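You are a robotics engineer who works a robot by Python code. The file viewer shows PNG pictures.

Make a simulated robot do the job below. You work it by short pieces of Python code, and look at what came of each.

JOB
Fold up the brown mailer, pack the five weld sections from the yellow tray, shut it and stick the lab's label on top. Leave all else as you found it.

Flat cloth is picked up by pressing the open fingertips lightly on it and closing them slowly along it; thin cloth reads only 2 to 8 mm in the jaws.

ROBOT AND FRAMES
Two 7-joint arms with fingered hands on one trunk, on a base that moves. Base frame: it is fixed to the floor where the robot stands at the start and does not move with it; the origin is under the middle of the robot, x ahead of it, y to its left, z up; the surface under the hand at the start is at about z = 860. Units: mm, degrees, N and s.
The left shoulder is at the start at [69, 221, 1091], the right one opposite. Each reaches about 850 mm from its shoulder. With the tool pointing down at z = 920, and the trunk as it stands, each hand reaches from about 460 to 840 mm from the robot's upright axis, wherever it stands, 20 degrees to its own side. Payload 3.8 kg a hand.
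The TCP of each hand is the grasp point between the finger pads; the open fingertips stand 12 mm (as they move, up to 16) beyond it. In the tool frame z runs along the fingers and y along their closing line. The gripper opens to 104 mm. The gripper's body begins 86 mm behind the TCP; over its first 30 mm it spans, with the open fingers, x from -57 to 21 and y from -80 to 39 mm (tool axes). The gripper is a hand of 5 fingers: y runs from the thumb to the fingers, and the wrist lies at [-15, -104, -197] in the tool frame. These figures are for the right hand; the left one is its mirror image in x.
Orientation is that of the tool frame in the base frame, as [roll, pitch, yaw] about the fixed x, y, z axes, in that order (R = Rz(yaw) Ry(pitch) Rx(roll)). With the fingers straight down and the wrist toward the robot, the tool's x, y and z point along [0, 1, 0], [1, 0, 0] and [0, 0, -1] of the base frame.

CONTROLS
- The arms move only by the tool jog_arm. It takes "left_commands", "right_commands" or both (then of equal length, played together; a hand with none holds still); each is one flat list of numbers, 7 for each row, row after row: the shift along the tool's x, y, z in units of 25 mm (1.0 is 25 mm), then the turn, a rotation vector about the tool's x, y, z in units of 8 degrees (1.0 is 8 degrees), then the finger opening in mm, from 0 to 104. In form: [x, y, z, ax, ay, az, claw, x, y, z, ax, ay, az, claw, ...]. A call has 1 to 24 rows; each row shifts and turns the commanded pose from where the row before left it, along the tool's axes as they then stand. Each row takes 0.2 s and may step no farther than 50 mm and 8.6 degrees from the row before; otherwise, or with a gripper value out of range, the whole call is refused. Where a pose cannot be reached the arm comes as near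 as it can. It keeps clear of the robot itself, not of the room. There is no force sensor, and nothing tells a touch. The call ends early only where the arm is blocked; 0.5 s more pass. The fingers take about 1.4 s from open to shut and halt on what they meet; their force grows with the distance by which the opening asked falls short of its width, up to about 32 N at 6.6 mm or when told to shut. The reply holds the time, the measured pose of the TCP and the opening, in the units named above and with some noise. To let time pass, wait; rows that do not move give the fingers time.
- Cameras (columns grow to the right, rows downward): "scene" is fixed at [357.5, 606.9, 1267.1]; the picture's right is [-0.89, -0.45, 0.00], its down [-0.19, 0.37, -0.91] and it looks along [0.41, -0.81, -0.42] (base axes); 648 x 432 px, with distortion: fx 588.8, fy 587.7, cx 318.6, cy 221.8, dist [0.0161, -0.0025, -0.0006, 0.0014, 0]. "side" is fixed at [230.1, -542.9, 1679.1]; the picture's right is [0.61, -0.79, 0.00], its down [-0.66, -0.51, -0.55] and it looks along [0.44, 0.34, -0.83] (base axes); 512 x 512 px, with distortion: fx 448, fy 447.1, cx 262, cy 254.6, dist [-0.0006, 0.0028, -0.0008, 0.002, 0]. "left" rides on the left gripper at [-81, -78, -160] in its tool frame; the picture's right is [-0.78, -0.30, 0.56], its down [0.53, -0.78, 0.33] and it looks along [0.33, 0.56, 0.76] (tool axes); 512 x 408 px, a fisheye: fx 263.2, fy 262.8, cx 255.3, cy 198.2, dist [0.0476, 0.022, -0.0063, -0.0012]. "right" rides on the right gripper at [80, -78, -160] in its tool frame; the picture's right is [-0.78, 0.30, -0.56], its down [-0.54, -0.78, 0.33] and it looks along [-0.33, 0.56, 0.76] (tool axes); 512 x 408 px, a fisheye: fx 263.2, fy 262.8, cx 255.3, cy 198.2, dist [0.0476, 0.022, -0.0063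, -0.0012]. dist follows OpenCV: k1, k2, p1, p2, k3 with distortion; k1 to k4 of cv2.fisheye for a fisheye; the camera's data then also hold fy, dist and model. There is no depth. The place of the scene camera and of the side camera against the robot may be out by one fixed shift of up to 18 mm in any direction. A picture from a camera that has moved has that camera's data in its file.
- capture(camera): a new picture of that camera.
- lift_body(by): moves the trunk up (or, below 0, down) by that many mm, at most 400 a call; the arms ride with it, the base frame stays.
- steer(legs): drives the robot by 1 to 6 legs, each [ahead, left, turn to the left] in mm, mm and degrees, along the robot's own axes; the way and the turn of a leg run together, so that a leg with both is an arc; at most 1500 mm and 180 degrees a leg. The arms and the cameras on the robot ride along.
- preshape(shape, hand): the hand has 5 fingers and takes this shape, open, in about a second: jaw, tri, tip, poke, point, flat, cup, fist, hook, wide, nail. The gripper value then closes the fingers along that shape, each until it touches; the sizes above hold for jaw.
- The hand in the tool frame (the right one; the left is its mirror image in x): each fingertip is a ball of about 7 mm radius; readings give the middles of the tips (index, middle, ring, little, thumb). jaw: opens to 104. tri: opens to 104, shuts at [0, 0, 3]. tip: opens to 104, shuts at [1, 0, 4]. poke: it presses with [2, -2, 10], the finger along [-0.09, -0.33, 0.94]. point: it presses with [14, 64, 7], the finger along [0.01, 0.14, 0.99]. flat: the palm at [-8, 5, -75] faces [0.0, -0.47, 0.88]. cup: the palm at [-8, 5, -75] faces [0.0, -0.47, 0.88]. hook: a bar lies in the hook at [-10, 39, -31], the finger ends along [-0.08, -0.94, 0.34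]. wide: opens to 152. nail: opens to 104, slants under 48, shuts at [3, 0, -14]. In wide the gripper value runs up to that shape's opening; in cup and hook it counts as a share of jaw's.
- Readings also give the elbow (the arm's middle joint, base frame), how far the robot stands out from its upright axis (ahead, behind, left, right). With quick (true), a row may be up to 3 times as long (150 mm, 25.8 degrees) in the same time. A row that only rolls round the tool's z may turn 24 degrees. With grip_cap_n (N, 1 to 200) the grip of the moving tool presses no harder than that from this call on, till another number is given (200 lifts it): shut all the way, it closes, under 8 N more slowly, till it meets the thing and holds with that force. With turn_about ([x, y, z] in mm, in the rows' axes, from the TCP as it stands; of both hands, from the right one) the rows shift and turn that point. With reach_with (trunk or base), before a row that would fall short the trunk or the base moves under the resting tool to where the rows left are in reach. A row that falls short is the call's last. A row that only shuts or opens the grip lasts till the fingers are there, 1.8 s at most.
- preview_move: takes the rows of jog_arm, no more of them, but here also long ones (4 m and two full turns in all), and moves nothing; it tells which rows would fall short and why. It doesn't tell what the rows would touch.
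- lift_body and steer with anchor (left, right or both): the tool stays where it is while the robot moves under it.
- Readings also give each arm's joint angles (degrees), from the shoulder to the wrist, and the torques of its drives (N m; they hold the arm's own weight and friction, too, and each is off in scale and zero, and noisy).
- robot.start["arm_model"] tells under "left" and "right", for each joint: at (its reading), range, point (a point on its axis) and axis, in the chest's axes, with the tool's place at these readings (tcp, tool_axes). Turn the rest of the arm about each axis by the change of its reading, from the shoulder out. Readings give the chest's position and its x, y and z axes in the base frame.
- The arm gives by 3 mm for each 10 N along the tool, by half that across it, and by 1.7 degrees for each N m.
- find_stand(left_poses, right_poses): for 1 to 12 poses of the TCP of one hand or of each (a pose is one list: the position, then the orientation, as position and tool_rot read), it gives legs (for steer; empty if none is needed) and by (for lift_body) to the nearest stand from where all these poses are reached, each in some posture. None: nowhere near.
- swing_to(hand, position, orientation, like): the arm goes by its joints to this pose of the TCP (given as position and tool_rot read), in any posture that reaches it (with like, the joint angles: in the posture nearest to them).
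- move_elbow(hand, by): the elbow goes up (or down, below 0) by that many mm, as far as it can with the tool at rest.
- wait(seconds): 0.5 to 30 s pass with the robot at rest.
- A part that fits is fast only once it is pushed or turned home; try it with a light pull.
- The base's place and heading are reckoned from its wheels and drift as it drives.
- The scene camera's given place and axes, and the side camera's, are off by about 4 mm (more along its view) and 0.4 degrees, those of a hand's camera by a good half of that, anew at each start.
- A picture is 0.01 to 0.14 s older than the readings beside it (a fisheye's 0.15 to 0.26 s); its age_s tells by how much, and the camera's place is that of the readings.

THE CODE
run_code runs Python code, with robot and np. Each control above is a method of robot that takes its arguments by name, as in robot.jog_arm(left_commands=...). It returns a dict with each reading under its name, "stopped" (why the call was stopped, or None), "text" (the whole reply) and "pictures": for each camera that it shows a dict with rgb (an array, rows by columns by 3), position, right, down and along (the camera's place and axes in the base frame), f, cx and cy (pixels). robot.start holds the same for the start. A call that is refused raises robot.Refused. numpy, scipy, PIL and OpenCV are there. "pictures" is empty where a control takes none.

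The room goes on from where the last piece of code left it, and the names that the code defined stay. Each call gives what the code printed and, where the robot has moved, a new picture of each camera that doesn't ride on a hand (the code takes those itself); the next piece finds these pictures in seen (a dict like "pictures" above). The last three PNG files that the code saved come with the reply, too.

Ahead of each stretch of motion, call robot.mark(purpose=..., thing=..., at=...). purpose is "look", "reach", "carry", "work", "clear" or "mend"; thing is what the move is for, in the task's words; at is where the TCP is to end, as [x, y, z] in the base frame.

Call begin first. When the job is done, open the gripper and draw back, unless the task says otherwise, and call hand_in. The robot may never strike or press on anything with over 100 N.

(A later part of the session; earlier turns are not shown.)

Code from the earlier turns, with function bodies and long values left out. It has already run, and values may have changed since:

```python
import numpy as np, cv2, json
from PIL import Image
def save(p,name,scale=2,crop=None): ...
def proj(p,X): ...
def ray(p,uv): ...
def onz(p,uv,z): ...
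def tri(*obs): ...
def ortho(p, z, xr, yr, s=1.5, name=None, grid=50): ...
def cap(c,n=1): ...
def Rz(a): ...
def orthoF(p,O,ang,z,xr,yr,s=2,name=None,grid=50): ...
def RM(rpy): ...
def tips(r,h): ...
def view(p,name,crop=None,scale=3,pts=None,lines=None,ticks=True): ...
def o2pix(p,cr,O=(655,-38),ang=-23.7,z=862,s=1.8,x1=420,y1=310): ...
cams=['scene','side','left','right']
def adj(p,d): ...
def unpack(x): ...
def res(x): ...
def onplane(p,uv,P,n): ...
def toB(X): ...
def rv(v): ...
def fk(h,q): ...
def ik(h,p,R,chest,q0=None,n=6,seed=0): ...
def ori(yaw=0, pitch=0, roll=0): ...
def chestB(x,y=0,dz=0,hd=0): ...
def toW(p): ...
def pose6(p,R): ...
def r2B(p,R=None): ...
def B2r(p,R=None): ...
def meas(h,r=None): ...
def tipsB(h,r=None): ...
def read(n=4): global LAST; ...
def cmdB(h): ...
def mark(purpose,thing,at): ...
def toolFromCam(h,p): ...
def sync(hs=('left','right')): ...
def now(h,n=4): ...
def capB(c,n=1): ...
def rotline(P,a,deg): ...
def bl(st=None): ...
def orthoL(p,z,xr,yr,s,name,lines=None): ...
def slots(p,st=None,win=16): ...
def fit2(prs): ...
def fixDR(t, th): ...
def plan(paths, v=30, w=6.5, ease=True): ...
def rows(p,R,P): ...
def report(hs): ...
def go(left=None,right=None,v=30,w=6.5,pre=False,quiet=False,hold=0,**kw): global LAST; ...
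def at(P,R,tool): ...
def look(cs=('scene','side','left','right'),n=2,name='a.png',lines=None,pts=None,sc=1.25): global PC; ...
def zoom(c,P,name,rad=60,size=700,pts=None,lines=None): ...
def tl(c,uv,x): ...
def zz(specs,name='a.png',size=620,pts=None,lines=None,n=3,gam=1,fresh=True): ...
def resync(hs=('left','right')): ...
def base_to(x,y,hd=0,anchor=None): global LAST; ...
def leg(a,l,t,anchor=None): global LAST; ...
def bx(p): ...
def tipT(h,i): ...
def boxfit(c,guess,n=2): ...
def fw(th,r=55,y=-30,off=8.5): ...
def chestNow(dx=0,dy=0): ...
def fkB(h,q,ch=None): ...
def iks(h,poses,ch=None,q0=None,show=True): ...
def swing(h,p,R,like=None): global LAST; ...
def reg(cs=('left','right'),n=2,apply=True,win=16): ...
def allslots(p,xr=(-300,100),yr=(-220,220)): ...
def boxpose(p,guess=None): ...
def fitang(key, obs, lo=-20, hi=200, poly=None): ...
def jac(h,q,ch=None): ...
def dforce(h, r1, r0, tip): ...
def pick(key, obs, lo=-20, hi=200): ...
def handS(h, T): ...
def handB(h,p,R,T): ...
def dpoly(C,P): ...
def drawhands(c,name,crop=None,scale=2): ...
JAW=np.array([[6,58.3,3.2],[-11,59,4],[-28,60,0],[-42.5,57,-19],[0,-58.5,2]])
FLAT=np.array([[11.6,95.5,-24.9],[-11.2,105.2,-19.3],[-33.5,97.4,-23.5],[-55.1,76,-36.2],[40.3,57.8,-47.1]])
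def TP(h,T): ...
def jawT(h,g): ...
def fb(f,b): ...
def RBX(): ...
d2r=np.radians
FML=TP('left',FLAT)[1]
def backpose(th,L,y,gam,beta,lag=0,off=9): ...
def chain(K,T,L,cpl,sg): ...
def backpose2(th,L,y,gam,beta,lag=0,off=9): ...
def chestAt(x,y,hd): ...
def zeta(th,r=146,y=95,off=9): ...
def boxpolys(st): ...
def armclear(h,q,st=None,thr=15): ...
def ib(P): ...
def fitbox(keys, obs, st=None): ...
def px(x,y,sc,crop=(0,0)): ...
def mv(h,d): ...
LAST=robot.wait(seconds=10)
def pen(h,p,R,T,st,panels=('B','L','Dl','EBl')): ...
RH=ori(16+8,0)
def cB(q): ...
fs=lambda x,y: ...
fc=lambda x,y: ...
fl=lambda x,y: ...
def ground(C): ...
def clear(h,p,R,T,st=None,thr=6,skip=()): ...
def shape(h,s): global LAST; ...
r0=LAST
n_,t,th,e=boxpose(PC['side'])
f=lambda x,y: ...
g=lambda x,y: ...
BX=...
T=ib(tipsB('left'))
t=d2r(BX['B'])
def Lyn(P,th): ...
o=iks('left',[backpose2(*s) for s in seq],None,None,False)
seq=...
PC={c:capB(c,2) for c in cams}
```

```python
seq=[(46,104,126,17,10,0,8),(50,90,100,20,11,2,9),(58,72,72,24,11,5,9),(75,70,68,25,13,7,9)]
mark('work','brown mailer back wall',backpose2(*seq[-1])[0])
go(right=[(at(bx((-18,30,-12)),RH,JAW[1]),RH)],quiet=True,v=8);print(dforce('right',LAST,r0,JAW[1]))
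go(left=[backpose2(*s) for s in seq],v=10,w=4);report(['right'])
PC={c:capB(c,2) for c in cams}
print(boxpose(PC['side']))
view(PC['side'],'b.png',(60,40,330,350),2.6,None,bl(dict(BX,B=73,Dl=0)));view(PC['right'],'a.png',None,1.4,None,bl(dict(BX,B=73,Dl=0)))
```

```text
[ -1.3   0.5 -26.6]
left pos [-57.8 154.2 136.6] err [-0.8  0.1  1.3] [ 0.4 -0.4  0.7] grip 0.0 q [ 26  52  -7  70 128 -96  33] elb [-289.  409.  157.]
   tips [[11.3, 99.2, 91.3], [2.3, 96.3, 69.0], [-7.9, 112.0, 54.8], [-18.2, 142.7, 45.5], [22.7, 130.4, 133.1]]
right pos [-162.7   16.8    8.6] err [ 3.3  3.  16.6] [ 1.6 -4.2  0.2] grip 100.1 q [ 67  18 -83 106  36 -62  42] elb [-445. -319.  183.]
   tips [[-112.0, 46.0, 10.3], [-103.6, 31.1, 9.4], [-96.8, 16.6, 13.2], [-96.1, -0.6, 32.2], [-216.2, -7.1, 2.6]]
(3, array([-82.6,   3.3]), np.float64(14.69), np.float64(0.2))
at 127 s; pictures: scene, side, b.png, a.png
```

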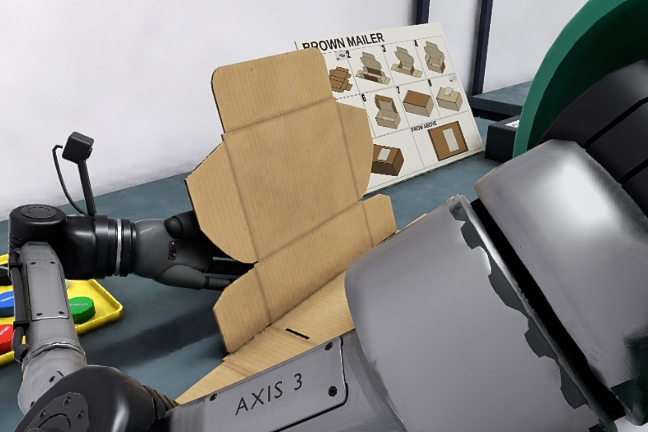

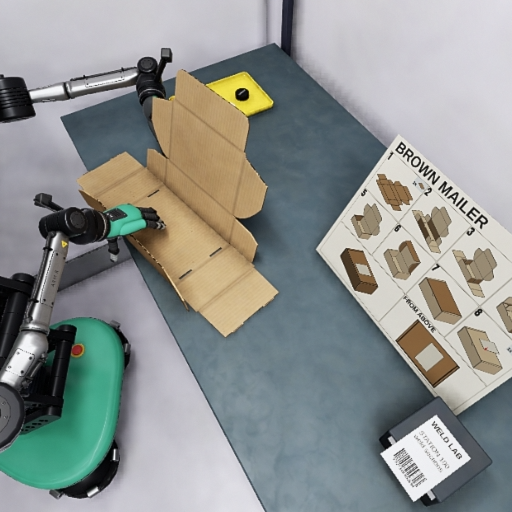

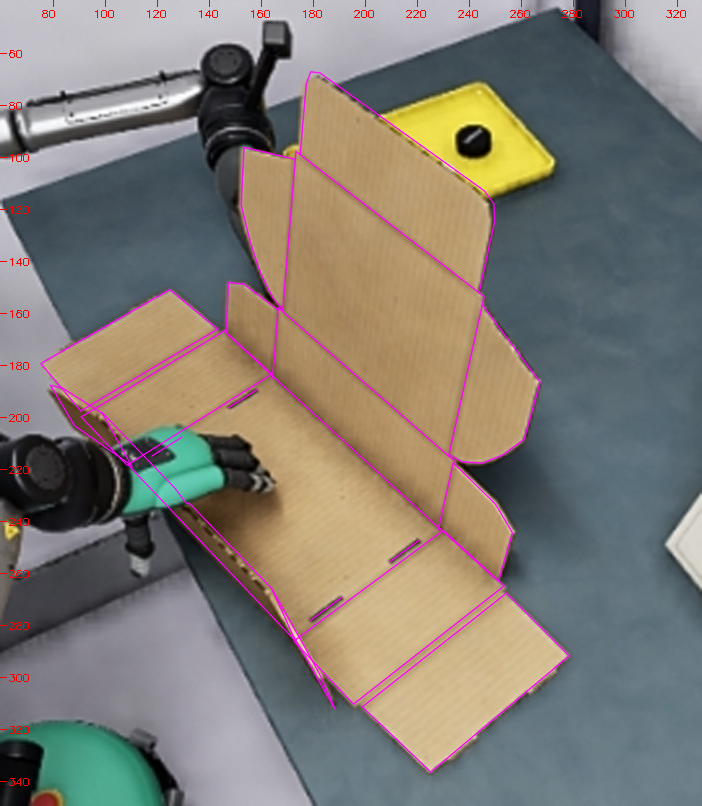

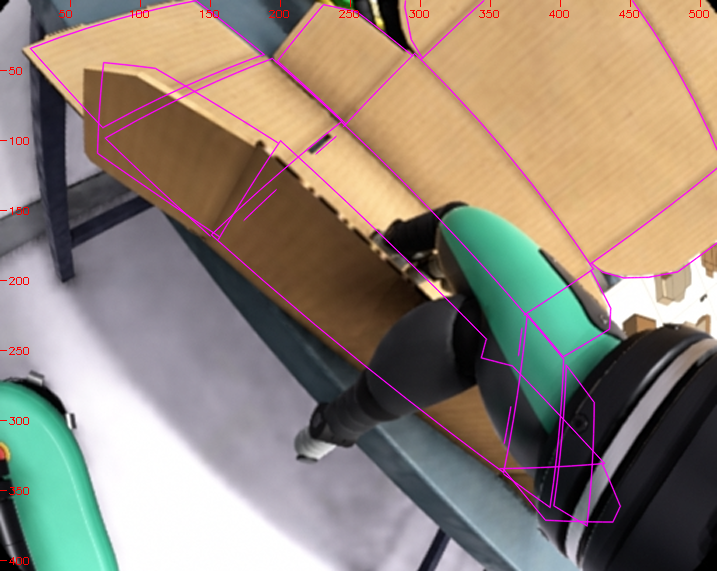

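```python
BX.update(B=73,Dl=0,EBl=0)
g=lambda x,y:px(x,y,1.4)
BX=fitbox(['F','EFl'],[('right',g(259,143),'F',5),('right',g(84,69),'EFl',2),('right',g(330,207),'F',(4,5))]);print('t',LAST['t'])
seq=[(90,70,65,25,14,8,9),(105,69,65,23,15,8,8),(120,68,65,21,17,8,6),(132,68,65,18,20,8,4)]
for t in(125,130,135): print(t,clear('right',*meas('right'),LAST['right_fingertips'],dict(BX,B=t),12,('base','F')),armclear('right',LAST['right_joint angles'],dict(BX,B=t)))
mark('work','brown mailer back wall',backpose2(*seq[-1])[0])
go(left=[backpose2(*s) for s in seq],v=12,w=5);report(['right'])
PC={c:capB(c,2) for c in cams}
view(PC['side'],'b.png',(20,80,320,360),2.6,None,bl(dict(BX,B=127)));view(PC['right'],'a.png',None,1.4,None,bl(dict(BX,B=127)))
```

```text
{'F': 81.4, 'EFl': -10.9} res [5.6 5.4 2.2 2.9 0.9]
t 126.6
125 middle3/table:2 index3/table:3 ring3/table:6 
130 middle3/table:2 index3/table:3 ring3/table:6 
135 middle3/table:2 index3/table:3 wrist/T:5 ring3/table:6 arm/T:7
left pos [-153.9  138.1   63. ] err [-2.5  0.   2.4] [-0.2 -0.4  0.2] grip 0.0 q [-12  54  17 111 108 -72   0] elb [-386.  473.  155.]
   tips [[-79.5, 74.5, 79.4], [-67.4, 76.2, 57.9], [-61.3, 92.9, 44.9], [-58.2, 125.6, 37.0], [-104.2, 100.3, 119.1]]
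right pos [-162.9   16.8    8.5] err [ 3.1  3.  16.5] [ 1.5 -4.1  0.3] grip 100.1 q [ 67  18 -84 106  36 -62  42] elb [-447. -316.  184.]
   tips [[-112.3, 46.1, 10.1], [-103.8, 31.4, 9.0], [-97.0, 16.8, 13.0], [-96.2, -0.4, 32.0], [-216.4, -7.2, 2.6]]
at 129 s; pictures: scene, side, b.png, a.png
```

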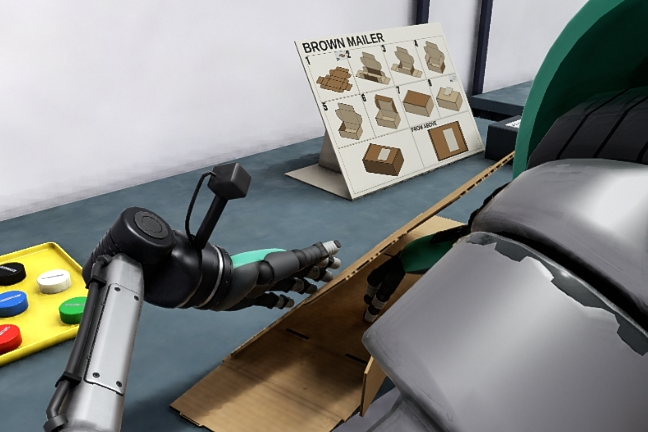

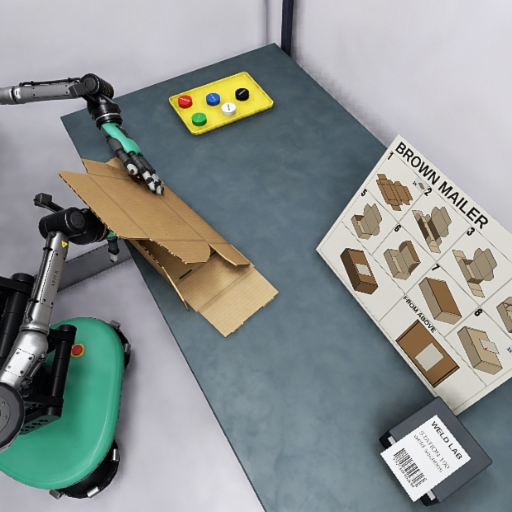

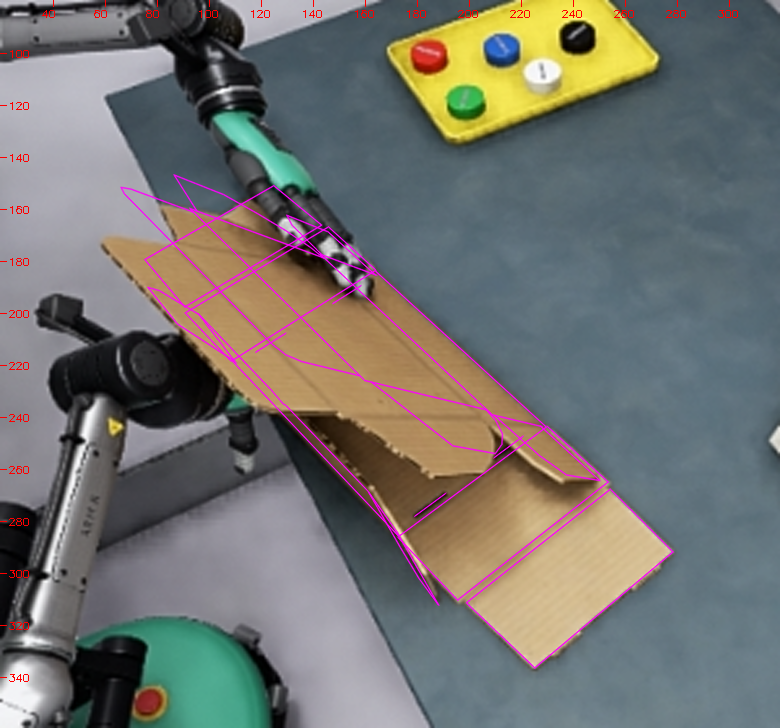

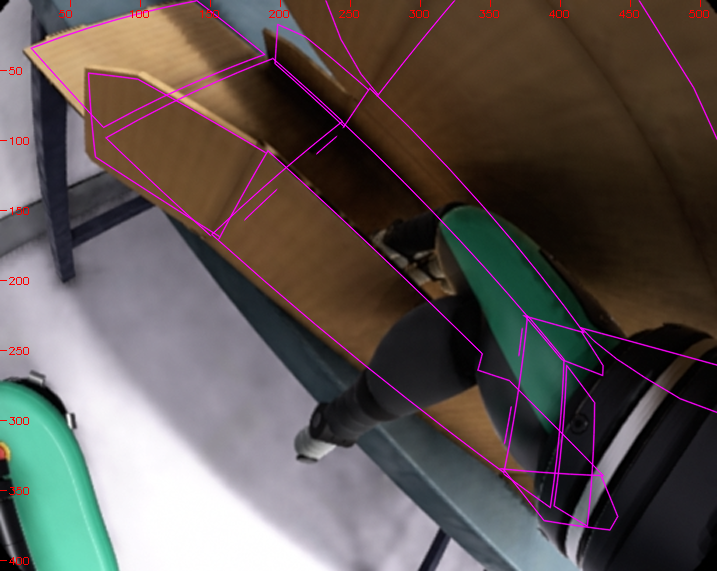

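```python
f=lambda x,y:px(x,y,2.6,(20,80))
BX.update(B=132)
BX=fitbox(['B','L'],[('side',f(435,477),'Dr',5),('side',f(339,414),'L',1),('side',f(163,207),'Dl',5),('side',f(492,427),'L',0)])
a0=PC['right']['rgb'].copy()
LAST=robot.wait(seconds=20);report(['left','right'])
PC={c:capB(c,2) for c in cams}
Image.fromarray(np.concatenate([cv2.resize(a[20:180,30:260],None,fx=3,fy=3,interpolation=cv2.INTER_CUBIC) for a in(a0,PC['right']['rgb'])],1)).save('a.png')
view(PC['side'],'b.png',(20,80,320,360),2.2,None,bl())
```

```text
{'B': 134.5, 'L': 0.3} res [-1.  -0.2  1.2  1.  -1.6 -1.6 -4.6 -2.7]
left pos [-154.1  138.3   62.8] err [-2.7  0.2  2.2] [-0.2 -0.2  0.2] grip 0.0 q [-12  54  17 111 108 -73   0] elb [-386.  471.  155.]
   tips [[-79.7, 74.6, 78.9], [-65.8, 74.5, 57.5], [-59.7, 93.2, 44.7], [-58.5, 125.7, 36.4], [-104.2, 100.3, 118.7]]
right pos [-162.5   16.9    8.2] err [ 3.5  3.1 16.2] [ 1.4 -4.   0.3] grip 99.7 q [ 67  18 -84 106  36 -62  42] elb [-447. -316.  184.]
   tips [[-111.9, 46.1, 9.6], [-104.8, 31.3, 8.2], [-96.6, 16.8, 12.5], [-95.8, -0.3, 31.5], [-216.0, -7.1, 2.5]]
at 149 s; pictures: scene, side, a.png, b.png
```

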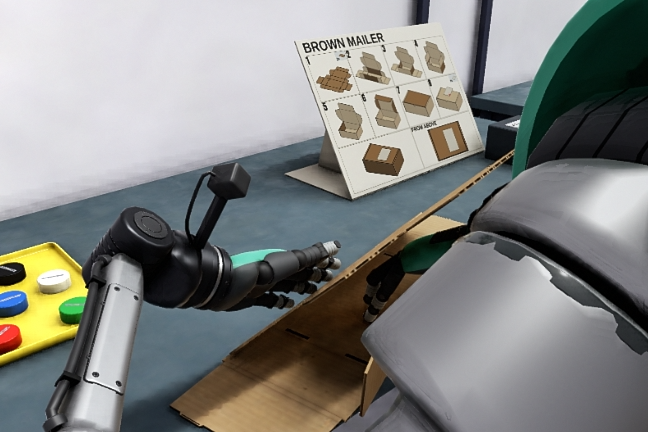

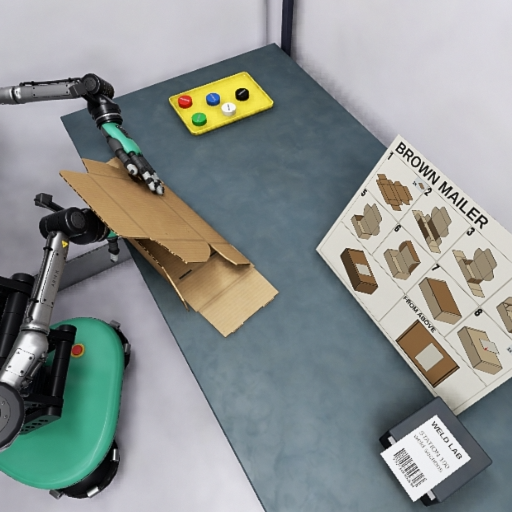

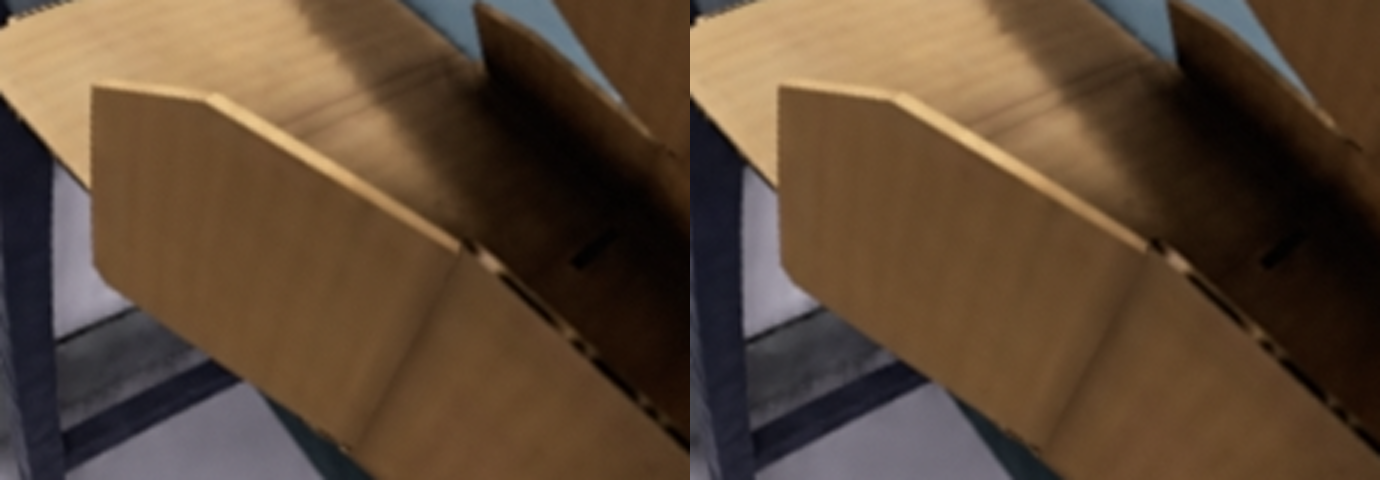

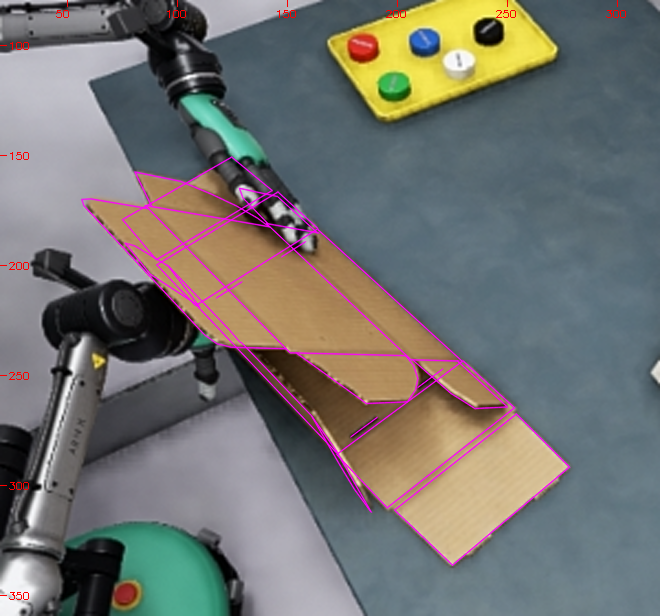

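```python
def sideflat(h,P,gam=20,yaw=0):
    # flat hand, thumb up, fingers pointing inward; P: middle tip in box coords
    s=1 if h=='left' else -1;f=Rz(yaw*s)@np.array([0,-s*np.cos(d2r(gam)),-np.sin(d2r(gam))]);R=RBX()@fb(f,Rz(yaw*s)@[1,0,0])
    return at(bx(P),R,TP(h,FLAT)[1]),R
mark('clear','brown mailer back wall',backpose2(70,66,80,22,10,8,9)[0])
go(left=[backpose2(*s) for s in[(115,68,65,22,16,8,8),(95,68,65,23,14,8,9),(70,62,85,22,9,2,12)]],v=14,w=5,quiet=True)
PC={c:capB(c,2) for c in cams};BX.update(B=82,L=0)
view(PC['side'],'b.png',(60,40,330,350),2.6,None,bl())
```

```text
at 153 s; pictures: scene, side, b.png
```

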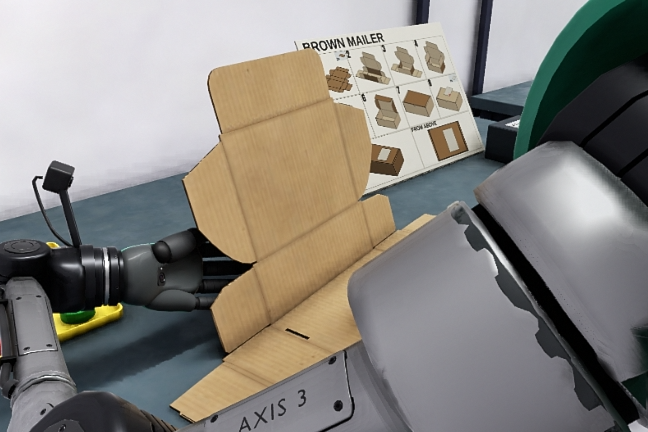

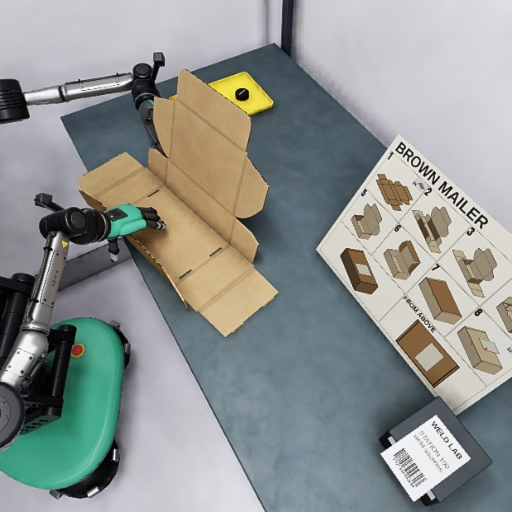

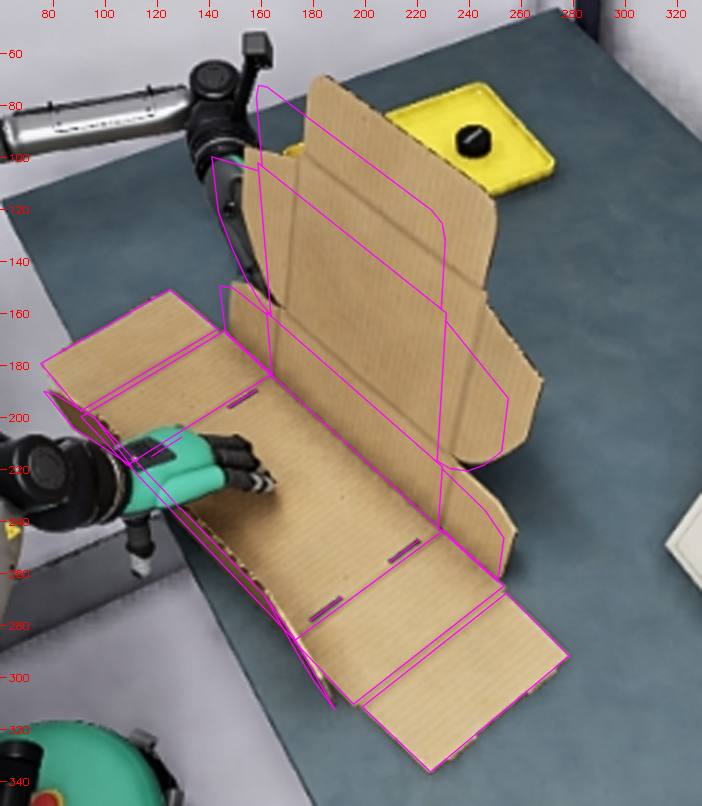

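```python
f=lambda x,y:px(x,y,2.6,(60,40))
BX=fitbox(['B','L'],[('side',f(543,379),'Dr',5),('side',f(486,290),'L',1),('side',f(245,146),'Dl',5),('side',f(517,531),'EBr',2)])
seq=[(80,68,68,24,13,6,9),(100,69,65,23,15,8,8),(120,68,65,21,19,8,6),(134,68,65,18,24,8,4),(146,68,65,15,28,8,3)]
o=iks('left',[backpose2(*s) for s in seq],None,None,False);print([round(e) for e,q in o],[int(q[3]) for e,q in o])
print(clear('left',*backpose2(*seq[-1]),TP('left',FLAT),dict(BX,B=147,L=-22),8))
mark('mend','brown mailer back wall',backpose2(*seq[-1])[0])
r1=LAST
go(left=[backpose2(*s) for s in seq],v=12,w=5);report(['right'])
print(Lyn(tipsB('left'),147))
PC={c:capB(c,2) for c in cams}
view(PC['side'],'b.png',(20,120,320,360),3,None,bl(dict(BX,B=145,L=-20)))
```

```text
{'B': 69.3, 'L': 4.4} res [-0.   0.5  0.3  2.   0.8  0.1 -0.6 -0.2]
[0, 0, 0, 0, 0] [73, 91, 103, 108, 112]
ring3/B:-5 middle3/B:-4 index3/L:-3 thumb2/L:1 little3/B:2 index2/L:3 ring2/B:3 middle3/L:3 middle2/B:4 thumb2/Dl:5 little3/EBl:5 middle2/L:6
left pos [-152.5  145.1   44.5] err [2.8 0.1 3.1] [-0.9 -1.5  0.9] grip 0.0 q [-13  57  16 114 102 -71  -7] elb [-382.  482.  172.]
   tips [[-86.6, 70.6, 69.7], [-68.7, 71.4, 52.5], [-60.0, 92.1, 40.5], [-55.3, 125.0, 34.3], [-118.4, 96.5, 103.9]]
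right pos [-163.7   16.6    9.6] err [ 2.3  2.8 17.6] [ 1.4 -4.2  0.3] grip 100.2 q [ 67  18 -84 106  36 -62  42] elb [-447. -316.  184.]
   tips [[-113.2, 45.8, 11.2], [-106.0, 31.0, 9.9], [-97.9, 16.5, 14.1], [-97.1, -0.6, 33.2], [-217.2, -7.4, 3.7]]
[[ 92.  66. -22.]
 [ 68.  62. -17.]
 [ 50.  80. -14.]
 [ 36. 111. -16.]
 [131.  99. -37.]]
at 157 s; pictures: scene, side, b.png
```

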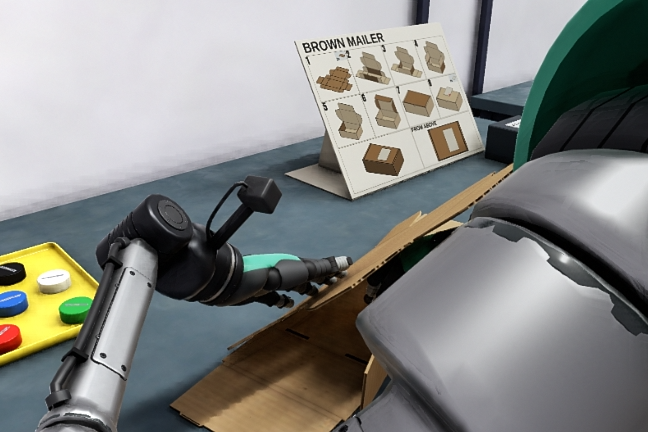

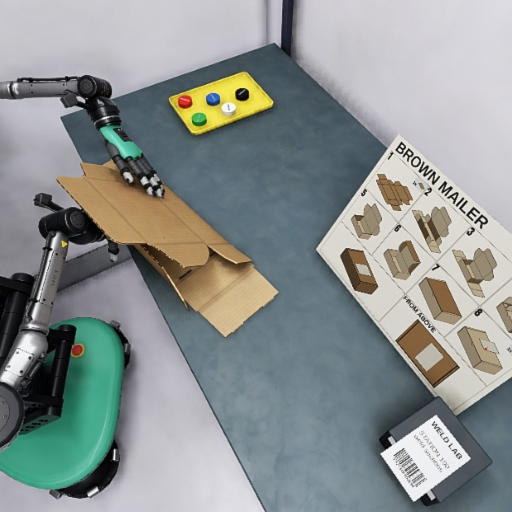

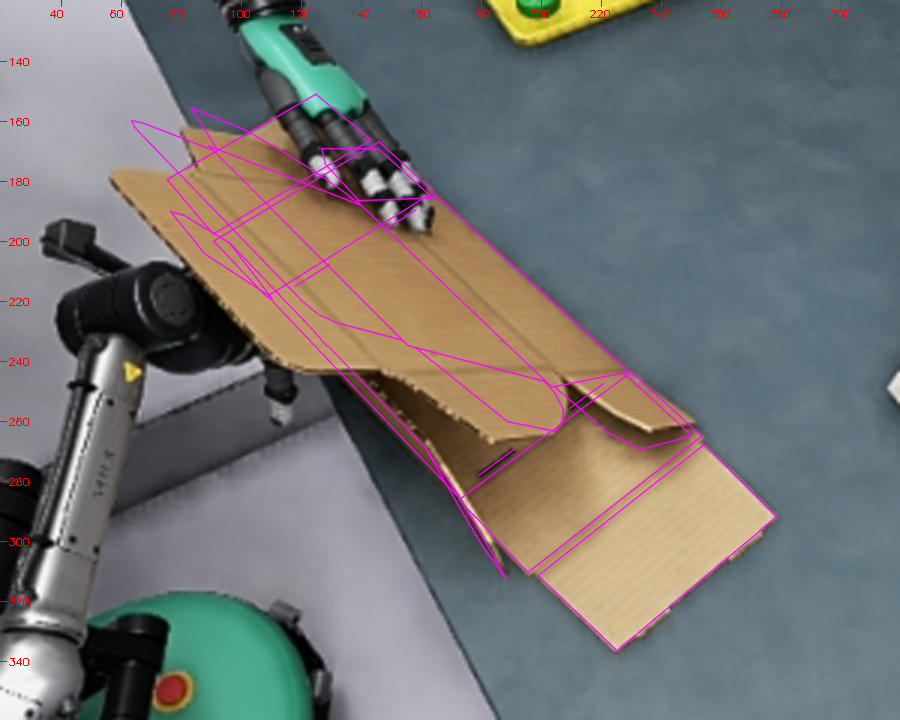

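```python
r2=LAST
go(left=[backpose2(151,68,65,14,29,8,-3)],v=6,w=3);report(['right']);print(dforce('left',LAST,r2,FML))
print(Lyn(tipsB('left'),147))
PC={c:capB(c,2) for c in cams}
view(PC['side'],'b.png',(20,120,320,360),3,None,bl(dict(BX,B=145,L=-8)))
```

```text
left pos [-152.4  144.6   34.8] err [ 7.1 -0.6  7.7] [-2.3 -2.6  1.6] grip 0.0 q [-16  55  18 116  98 -68 -11] elb [-392.  481.  166.]
   tips [[-89.7, 69.5, 65.8], [-71.2, 70.1, 48.3], [-61.1, 90.0, 38.2], [-54.8, 123.9, 33.8], [-124.4, 95.6, 97.0]]
right pos [-163.5   16.5    9.5] err [ 2.5  2.7 17.5] [ 1.4 -4.2  0.3] grip 100.2 q [ 67  18 -84 106  36 -62  42] elb [-447. -316.  184.]
   tips [[-112.9, 45.7, 11.1], [-105.8, 30.9, 9.8], [-97.6, 16.4, 14.0], [-96.9, -0.7, 33.1], [-217.0, -7.6, 3.6]]
[-5.5  1.1 -7.8]
[[ 92.  66. -17.]
 [ 68.  62. -12.]
 [ 50.  78. -11.]
 [ 35. 110. -16.]
 [132. 100. -28.]]
at 158 s; pictures: scene, side, b.png
```

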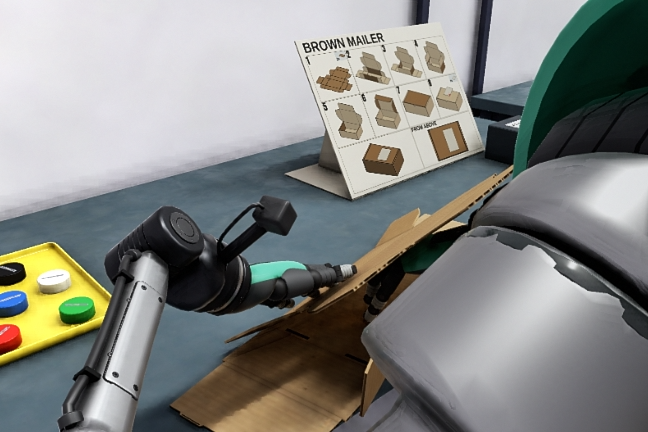

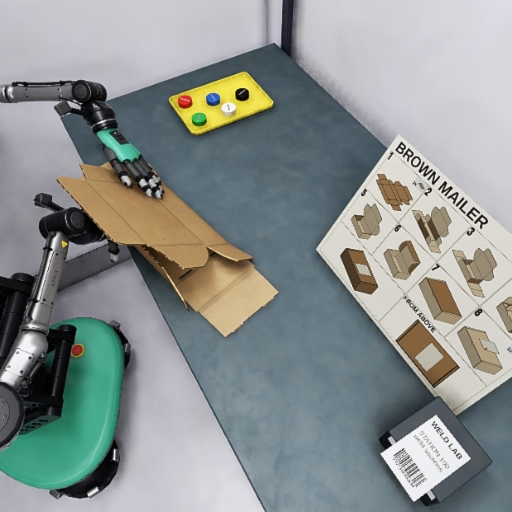

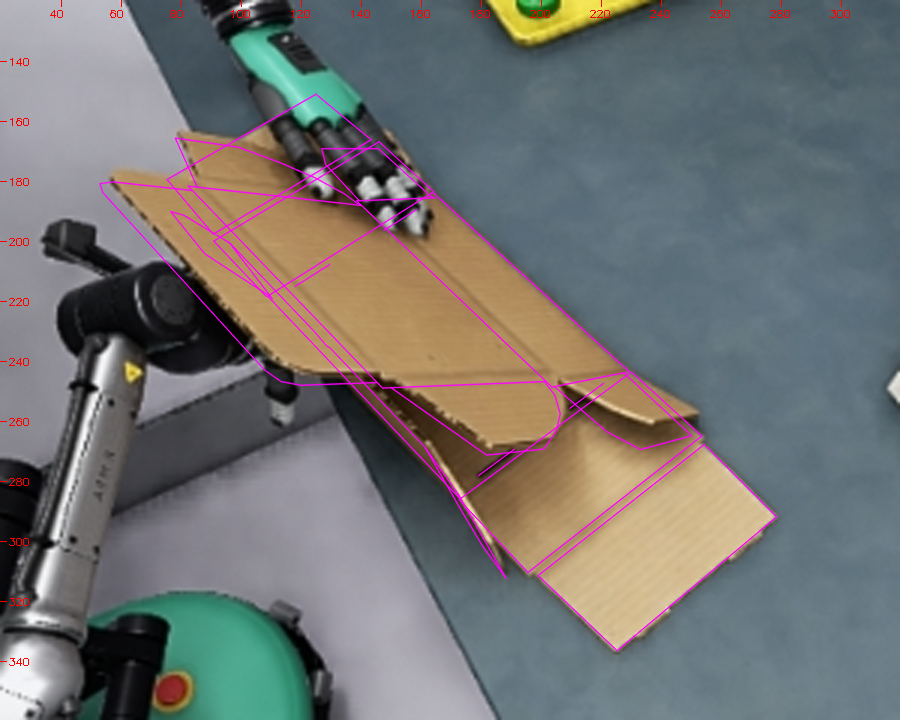

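```python
go(left=[backpose2(153,68,65,14,31,8,-9)],v=6,w=3,quiet=True);print(dforce('left',LAST,r2,FML))
LAST=robot.wait(seconds=12);print(Lyn(tipsB('left'),147));print(boxpose(capB('side',2)))
mark('clear','brown mailer back wall',backpose2(70,62,85,22,9,2,12)[0])
go(left=[backpose2(*s) for s in[(140,68,65,17,25,8,6),(115,68,65,22,16,8,8),(95,68,65,23,14,8,9),(70,62,85,22,9,2,13)]],v=14,w=5,quiet=True)
PC={c:capB(c,2) for c in cams};BX.update(B=80,L=0,EBl=-10,EBr=-10)
view(PC['side'],'b.png',(60,40,330,350),2.6,None,bl());print(boxpose(PC['side']))
```

```text
[ -6.6   0.6 -12.9]
[[ 94.  67. -12.]
 [ 68.  63.  -8.]
 [ 50.  79. -10.]
 [ 36. 109. -16.]
 [133. 100. -24.]]
None
(3, array([-82.9,   3.4]), np.float64(14.73), np.float64(0.3))
at 174 s; pictures: scene, side, b.png
```

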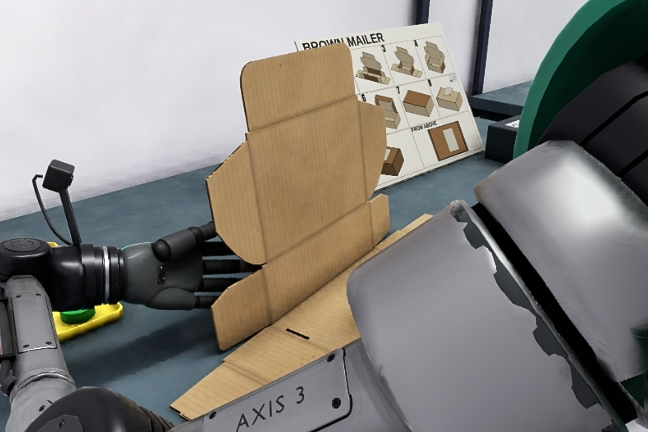

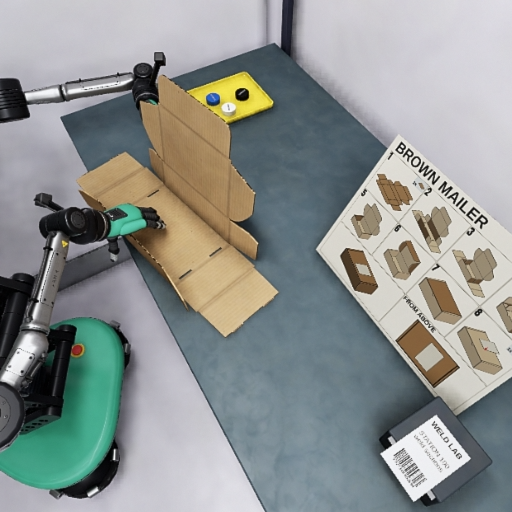

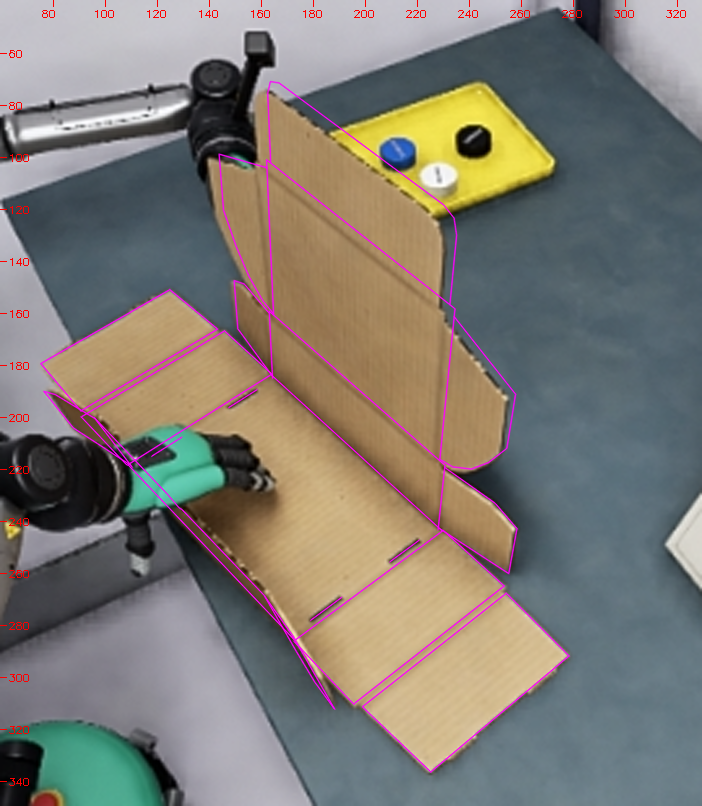

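```python
def panelT(st,n):
    g=lambda k:st.get(k,0);hz=1.5;s=1 if n[-1]=='l' else -1;e=n[-1]
    Tf=rotline((-78.5,0,hz),(0,1,0),g('F'));Tb=rotline((78.5,0,hz),(0,-1,0),g('B'));Tl=Tb@rotline((157.5,0,hz),(0,-1,0),g('L'))
    if n=='F':return Tf
    if n=='B':return Tb
    if n=='L':return Tl
    if n=='T':return Tl@rotline((310,0,hz),(0,-1,0),g('T'))
    if n[:2]=='EF':return Tf@rotline((0,s*119,hz),(s,0,0),g(n))
    if n[:2]=='EB':return Tb@rotline((0,s*119,hz),(s,0,0),g(n))
    if n[0]=='D':return Tl@rotline((0,s*112.5,hz),(s,0,0),g(n))
    To=rotline((0,s*123,hz),(s,0,0),g('O'+e))
    if n[0]=='O':return To
    return To@rotline((0,s*200,hz),(s,0,0),g('S'+e))@rotline((0,s*206.5,hz),(s,0,0),g('I'+e))
def onp(n,P,**kw): return (panelT(dict(BX,**kw),n)@np.r_[P,1.])[:3]
def earP(n,a,r=58,L=46,off=-7,**kw):
    return onp(n,((78.5+L)*(1 if n[1]=='B' else -1),(119+r)*(1 if n[-1]=='l' else -1),off),**{n:a},**kw)
BX.update(x=-82.8,y=3.4,yaw=14.7,B=81,L=2,F=81.5)
def earseq(h,n,amax=152):
    sg=1 if n[1]=='B' else -1;o=[]
    for a,yw in((-22,0),(0,0),(25,0),(50,0),(75,0),(100,3),(125,8),(140,12),(amax,15)):
        P=earP(n,a);o.append((a,sideflat(h,P,20,yw*sg)))
    return o
for n in('EBl','EFl'):
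    sq=earseq('left',n);o=iks('left',[x[1] for x in sq],None,None,False);print(n,[round(e) for e,q in o],[int(q[3]) for e,q in o],[int(q[5]) for e,q in o])
    for (a,(p,R)),(e,q) in zip(sq,o):
        st=dict(BX,**{n:max(a,-10)});N,C,r=handB('left',p,R,TP('left',FLAT));N2,C2,r2=handB('right',*meas('right'),LAST['right_fingertips'])
        dm=(np.linalg.norm(C[:,None]-C2[None],axis=2)-r[:,None]-r2[None]).min();de=(dpoly(C2,boxpolys(st)[n])-r2).min()
        print(a,ib(p+R@FML).round(),clear('left',p,R,TP('left',FLAT),st,4),armclear('left',q,st),'hands %.0f ear-right %.0f'%(dm,de))
```

```text
EBl [0, 0, 0, 0, 0, 0, 0, 0, 0] [87, 92, 99, 105, 109, 114, 118, 120, 120] [-88, -88, -87, -85, -82, -76, -69, -64, -60]
-22 [115. 170.  42.]   hands 163 ear-right 111
0 [ 94. 177.  46.] index3/EBl:-4 middle2/EBl:-2 middle3/EBl:-2 ring3/EBl:2  hands 154 ear-right 111
25 [ 69. 175.  50.] index3/EBl:-3 middle3/EBl:-0  hands 138 ear-right 110
50 [ 47. 163.  53.] index3/EBl:-0 middle3/EBl:-0  hands 117 ear-right 106
75 [ 33. 142.  55.] middle3/EBl:0 index3/EBl:2  hands 92 ear-right 83
100 [ 28. 117.  56.] middle3/EBl:0 index3/EBl:4  hands 69 ear-right 52
125 [34. 93. 55.] middle3/EBl:0  hands 55 ear-right 36
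140 [42. 80. 54.] middle3/EBl:0  hands 55 ear-right 43
152 [51. 72. 52.] middle3/EBl:0  hands 57 ear-right 51
EFl [0, 0, 0, 0, 0, 0, 0, 0, 0] [133, 130, 126, 124, 122, 120, 117, 115, 114] [-75, -77, -77, -75, -72, -71, -72, -73, -74]
-22 [-115.  170.   43.]   hands 101 ear-right 67
0 [-94. 177.  46.] index3/EFl:-2 middle2/EFl:-2 middle3/EFl:-1 ring3/EFl:4  hands 116 ear-right 67
25 [-69. 175.  49.] index3/EFl:-0 middle3/EFl:0  hands 115 ear-right 66
50 [-47. 163.  53.] middle3/EFl:0 index3/EFl:1  hands 99 ear-right 66
75 [-32. 142.  55.] middle3/EFl:0 index3/EFl:2  hands 76 ear-right 66
100 [-27. 117.  56.] middle3/EFl:-0 index3/EFl:3  hands 51 ear-right 47
125 [-33.  93.  55.] middle3/EFl:-0  hands 27 ear-right 15
140 [-42.  80.  53.] middle3/EFl:0  hands 17 ear-right 2
152 [-51.  72.  52.] middle3/EFl:-0  hands 11 ear-right 4
at 174 s; pictures: none, as the robot has not moved
```

```python
sq=earseq('left','EBl')
mark('work','brown mailer back left ear',sq[-1][1][0])
go(left=[sideflat('left',(112,130,50),21,-3)]+[x[1] for x in sq],v=16,w=5)
LAST=robot.wait(seconds=3)
PC={c:capB(c,2) for c in ('right','side')}
a=view(PC['right'],None,(100,0,420,250),2,None,bl(dict(BX,EBl=148)))
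mark('clear','brown mailer back left ear',sq[3][1][0])
go(left=[x[1] for x in sq[-2:3:-1]]+[sideflat('left',(20,185,52))],v=20,quiet=True)
PC={c:capB(c,2) for c in cams}
b=view(PC['right'],None,(100,0,420,250),2,None,bl(dict(BX,EBl=85)));Image.fromarray(np.concatenate([a,b],1)).save('a.png')
```

```text
left pos [-153.7  104.2   89.6] err [-2.2  1.3  1.9] [-0.2  0.1 -0.2] grip 0.1 q [-28  45  23 121 111 -50  28] elb [-452.  473.  144.]
   tips [[-55.8, 87.3, 79.7], [-57.3, 83.5, 55.0], [-62.6, 99.3, 36.3], [-81.5, 124.8, 24.0], [-76.5, 113.3, 121.4]]
at 185 s; pictures: scene, side, a.png
```

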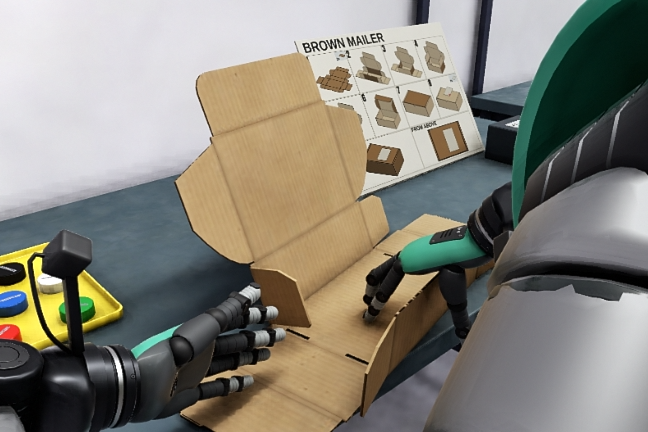

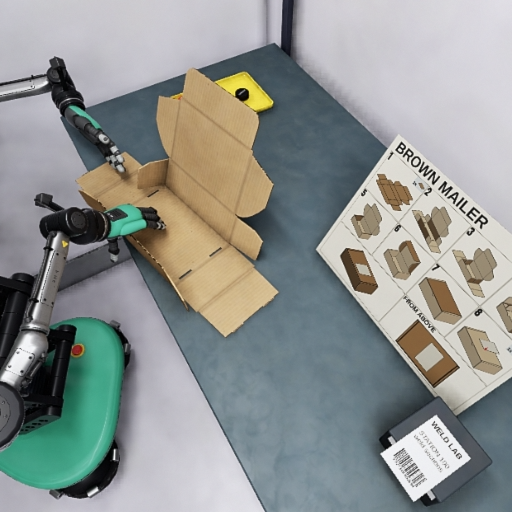

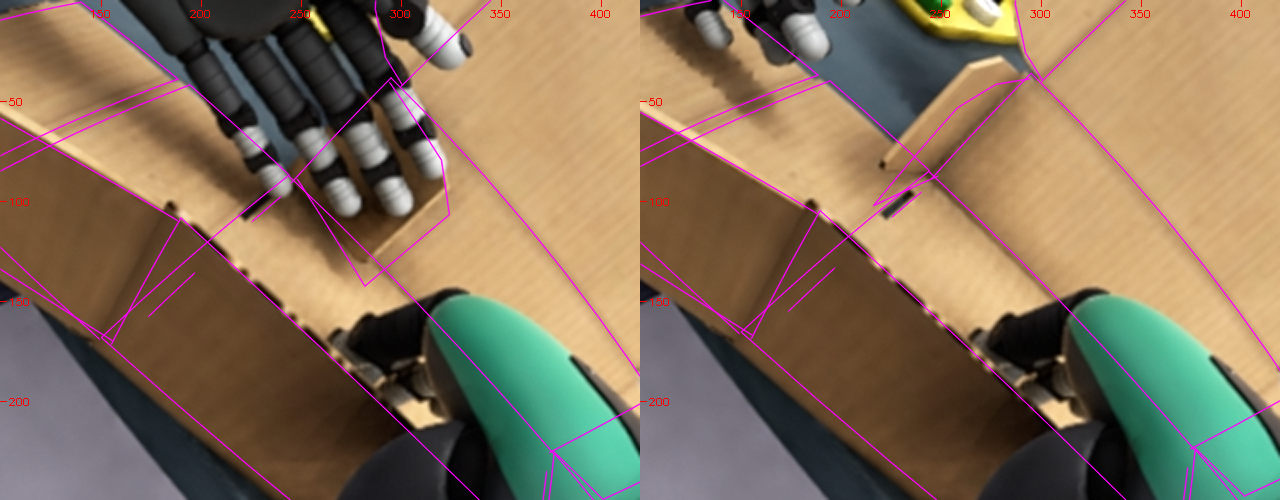

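```python
print(boxpose(PC['side']))
BX.update(B=68,EBl=78)
view(PC['scene'],'b.png',(160,40,440,420),2.4,None,bl());view(PC['side'],'a.png',(100,50,300,290),3.2,None,bl())
```

```text
(3, array([-83.1,   3.3]), np.float64(14.8), np.float64(0.2))
at 185 s; pictures: b.png, a.png
```

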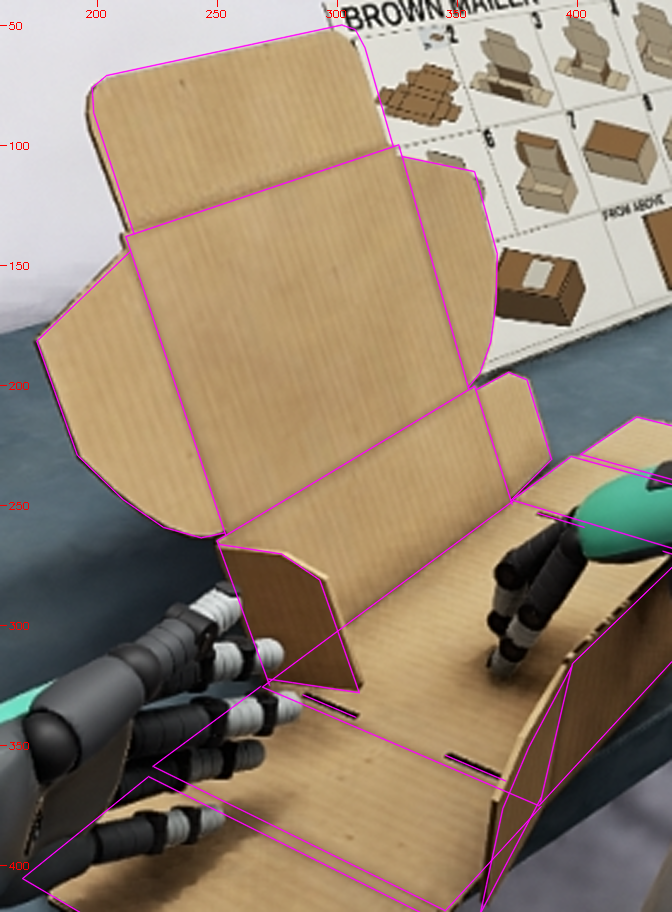

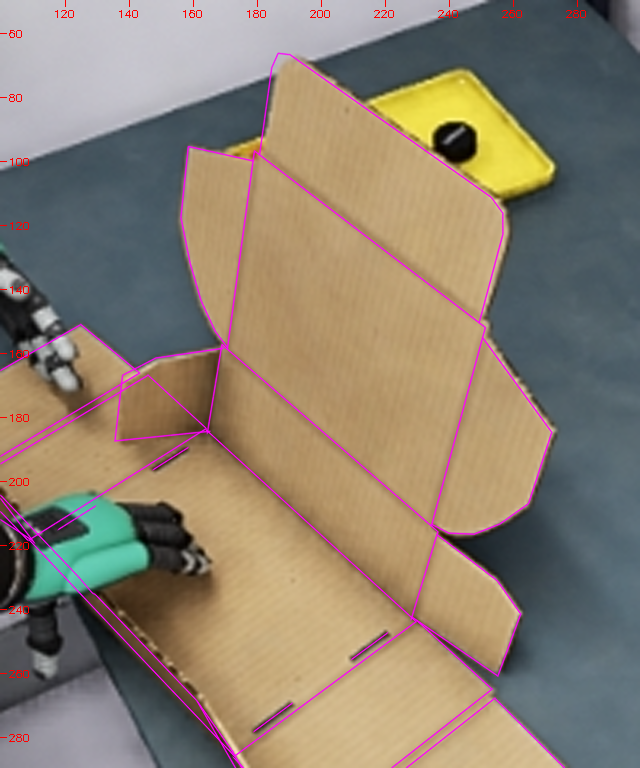

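```python
mark('mend','brown mailer back wall',backpose2(94,62,92,22,12,5,8)[0])
go(left=[sideflat('left',(85,180,55),21,0),backpose2(66,62,140,22,6,0,16),backpose2(66,62,95,22,10,3,12),backpose2(80,62,92,22,12,5,8),backpose2(95,62,92,22,12,5,7)],v=20,w=5)
print(Lyn(tipsB('left'),90))
a=view(capB('scene',2),None,(160,40,440,420),1.8,None,bl(dict(BX,B=93)))
LAST=robot.wait(seconds=2)
go(left=[backpose2(80,62,92,22,12,5,8),backpose2(62,62,100,22,9,3,14),backpose2(62,62,175,20,3,-10,14)],v=18,w=5,quiet=True)
PC={c:capB(c,2) for c in cams}
b=view(PC['scene'],None,(160,40,440,420),1.8,None,bl(dict(BX,B=78)));Image.fromarray(np.concatenate([a,b],1)).save('a.png')
```

```text
left pos [-110.7  169.   108.8] err [-0.7  1.   1.4] [ 0.1 -0.4  0.1] grip 0.1 q [  1  61   6  90 130 -82  14] elb [-340.  468.  179.]
   tips [[-27.2, 114.6, 91.6], [-25.2, 112.7, 65.7], [-30.0, 130.0, 49.3], [-40.7, 161.1, 38.2], [-34.7, 144.5, 134.8]]
[[ 90.  93.  -4.]
 [ 64.  91.  -5.]
 [ 48. 109.  -5.]
 [ 37. 142.  -2.]
 [133. 124.  -4.]]
at 193 s; pictures: scene, side, a.png
```

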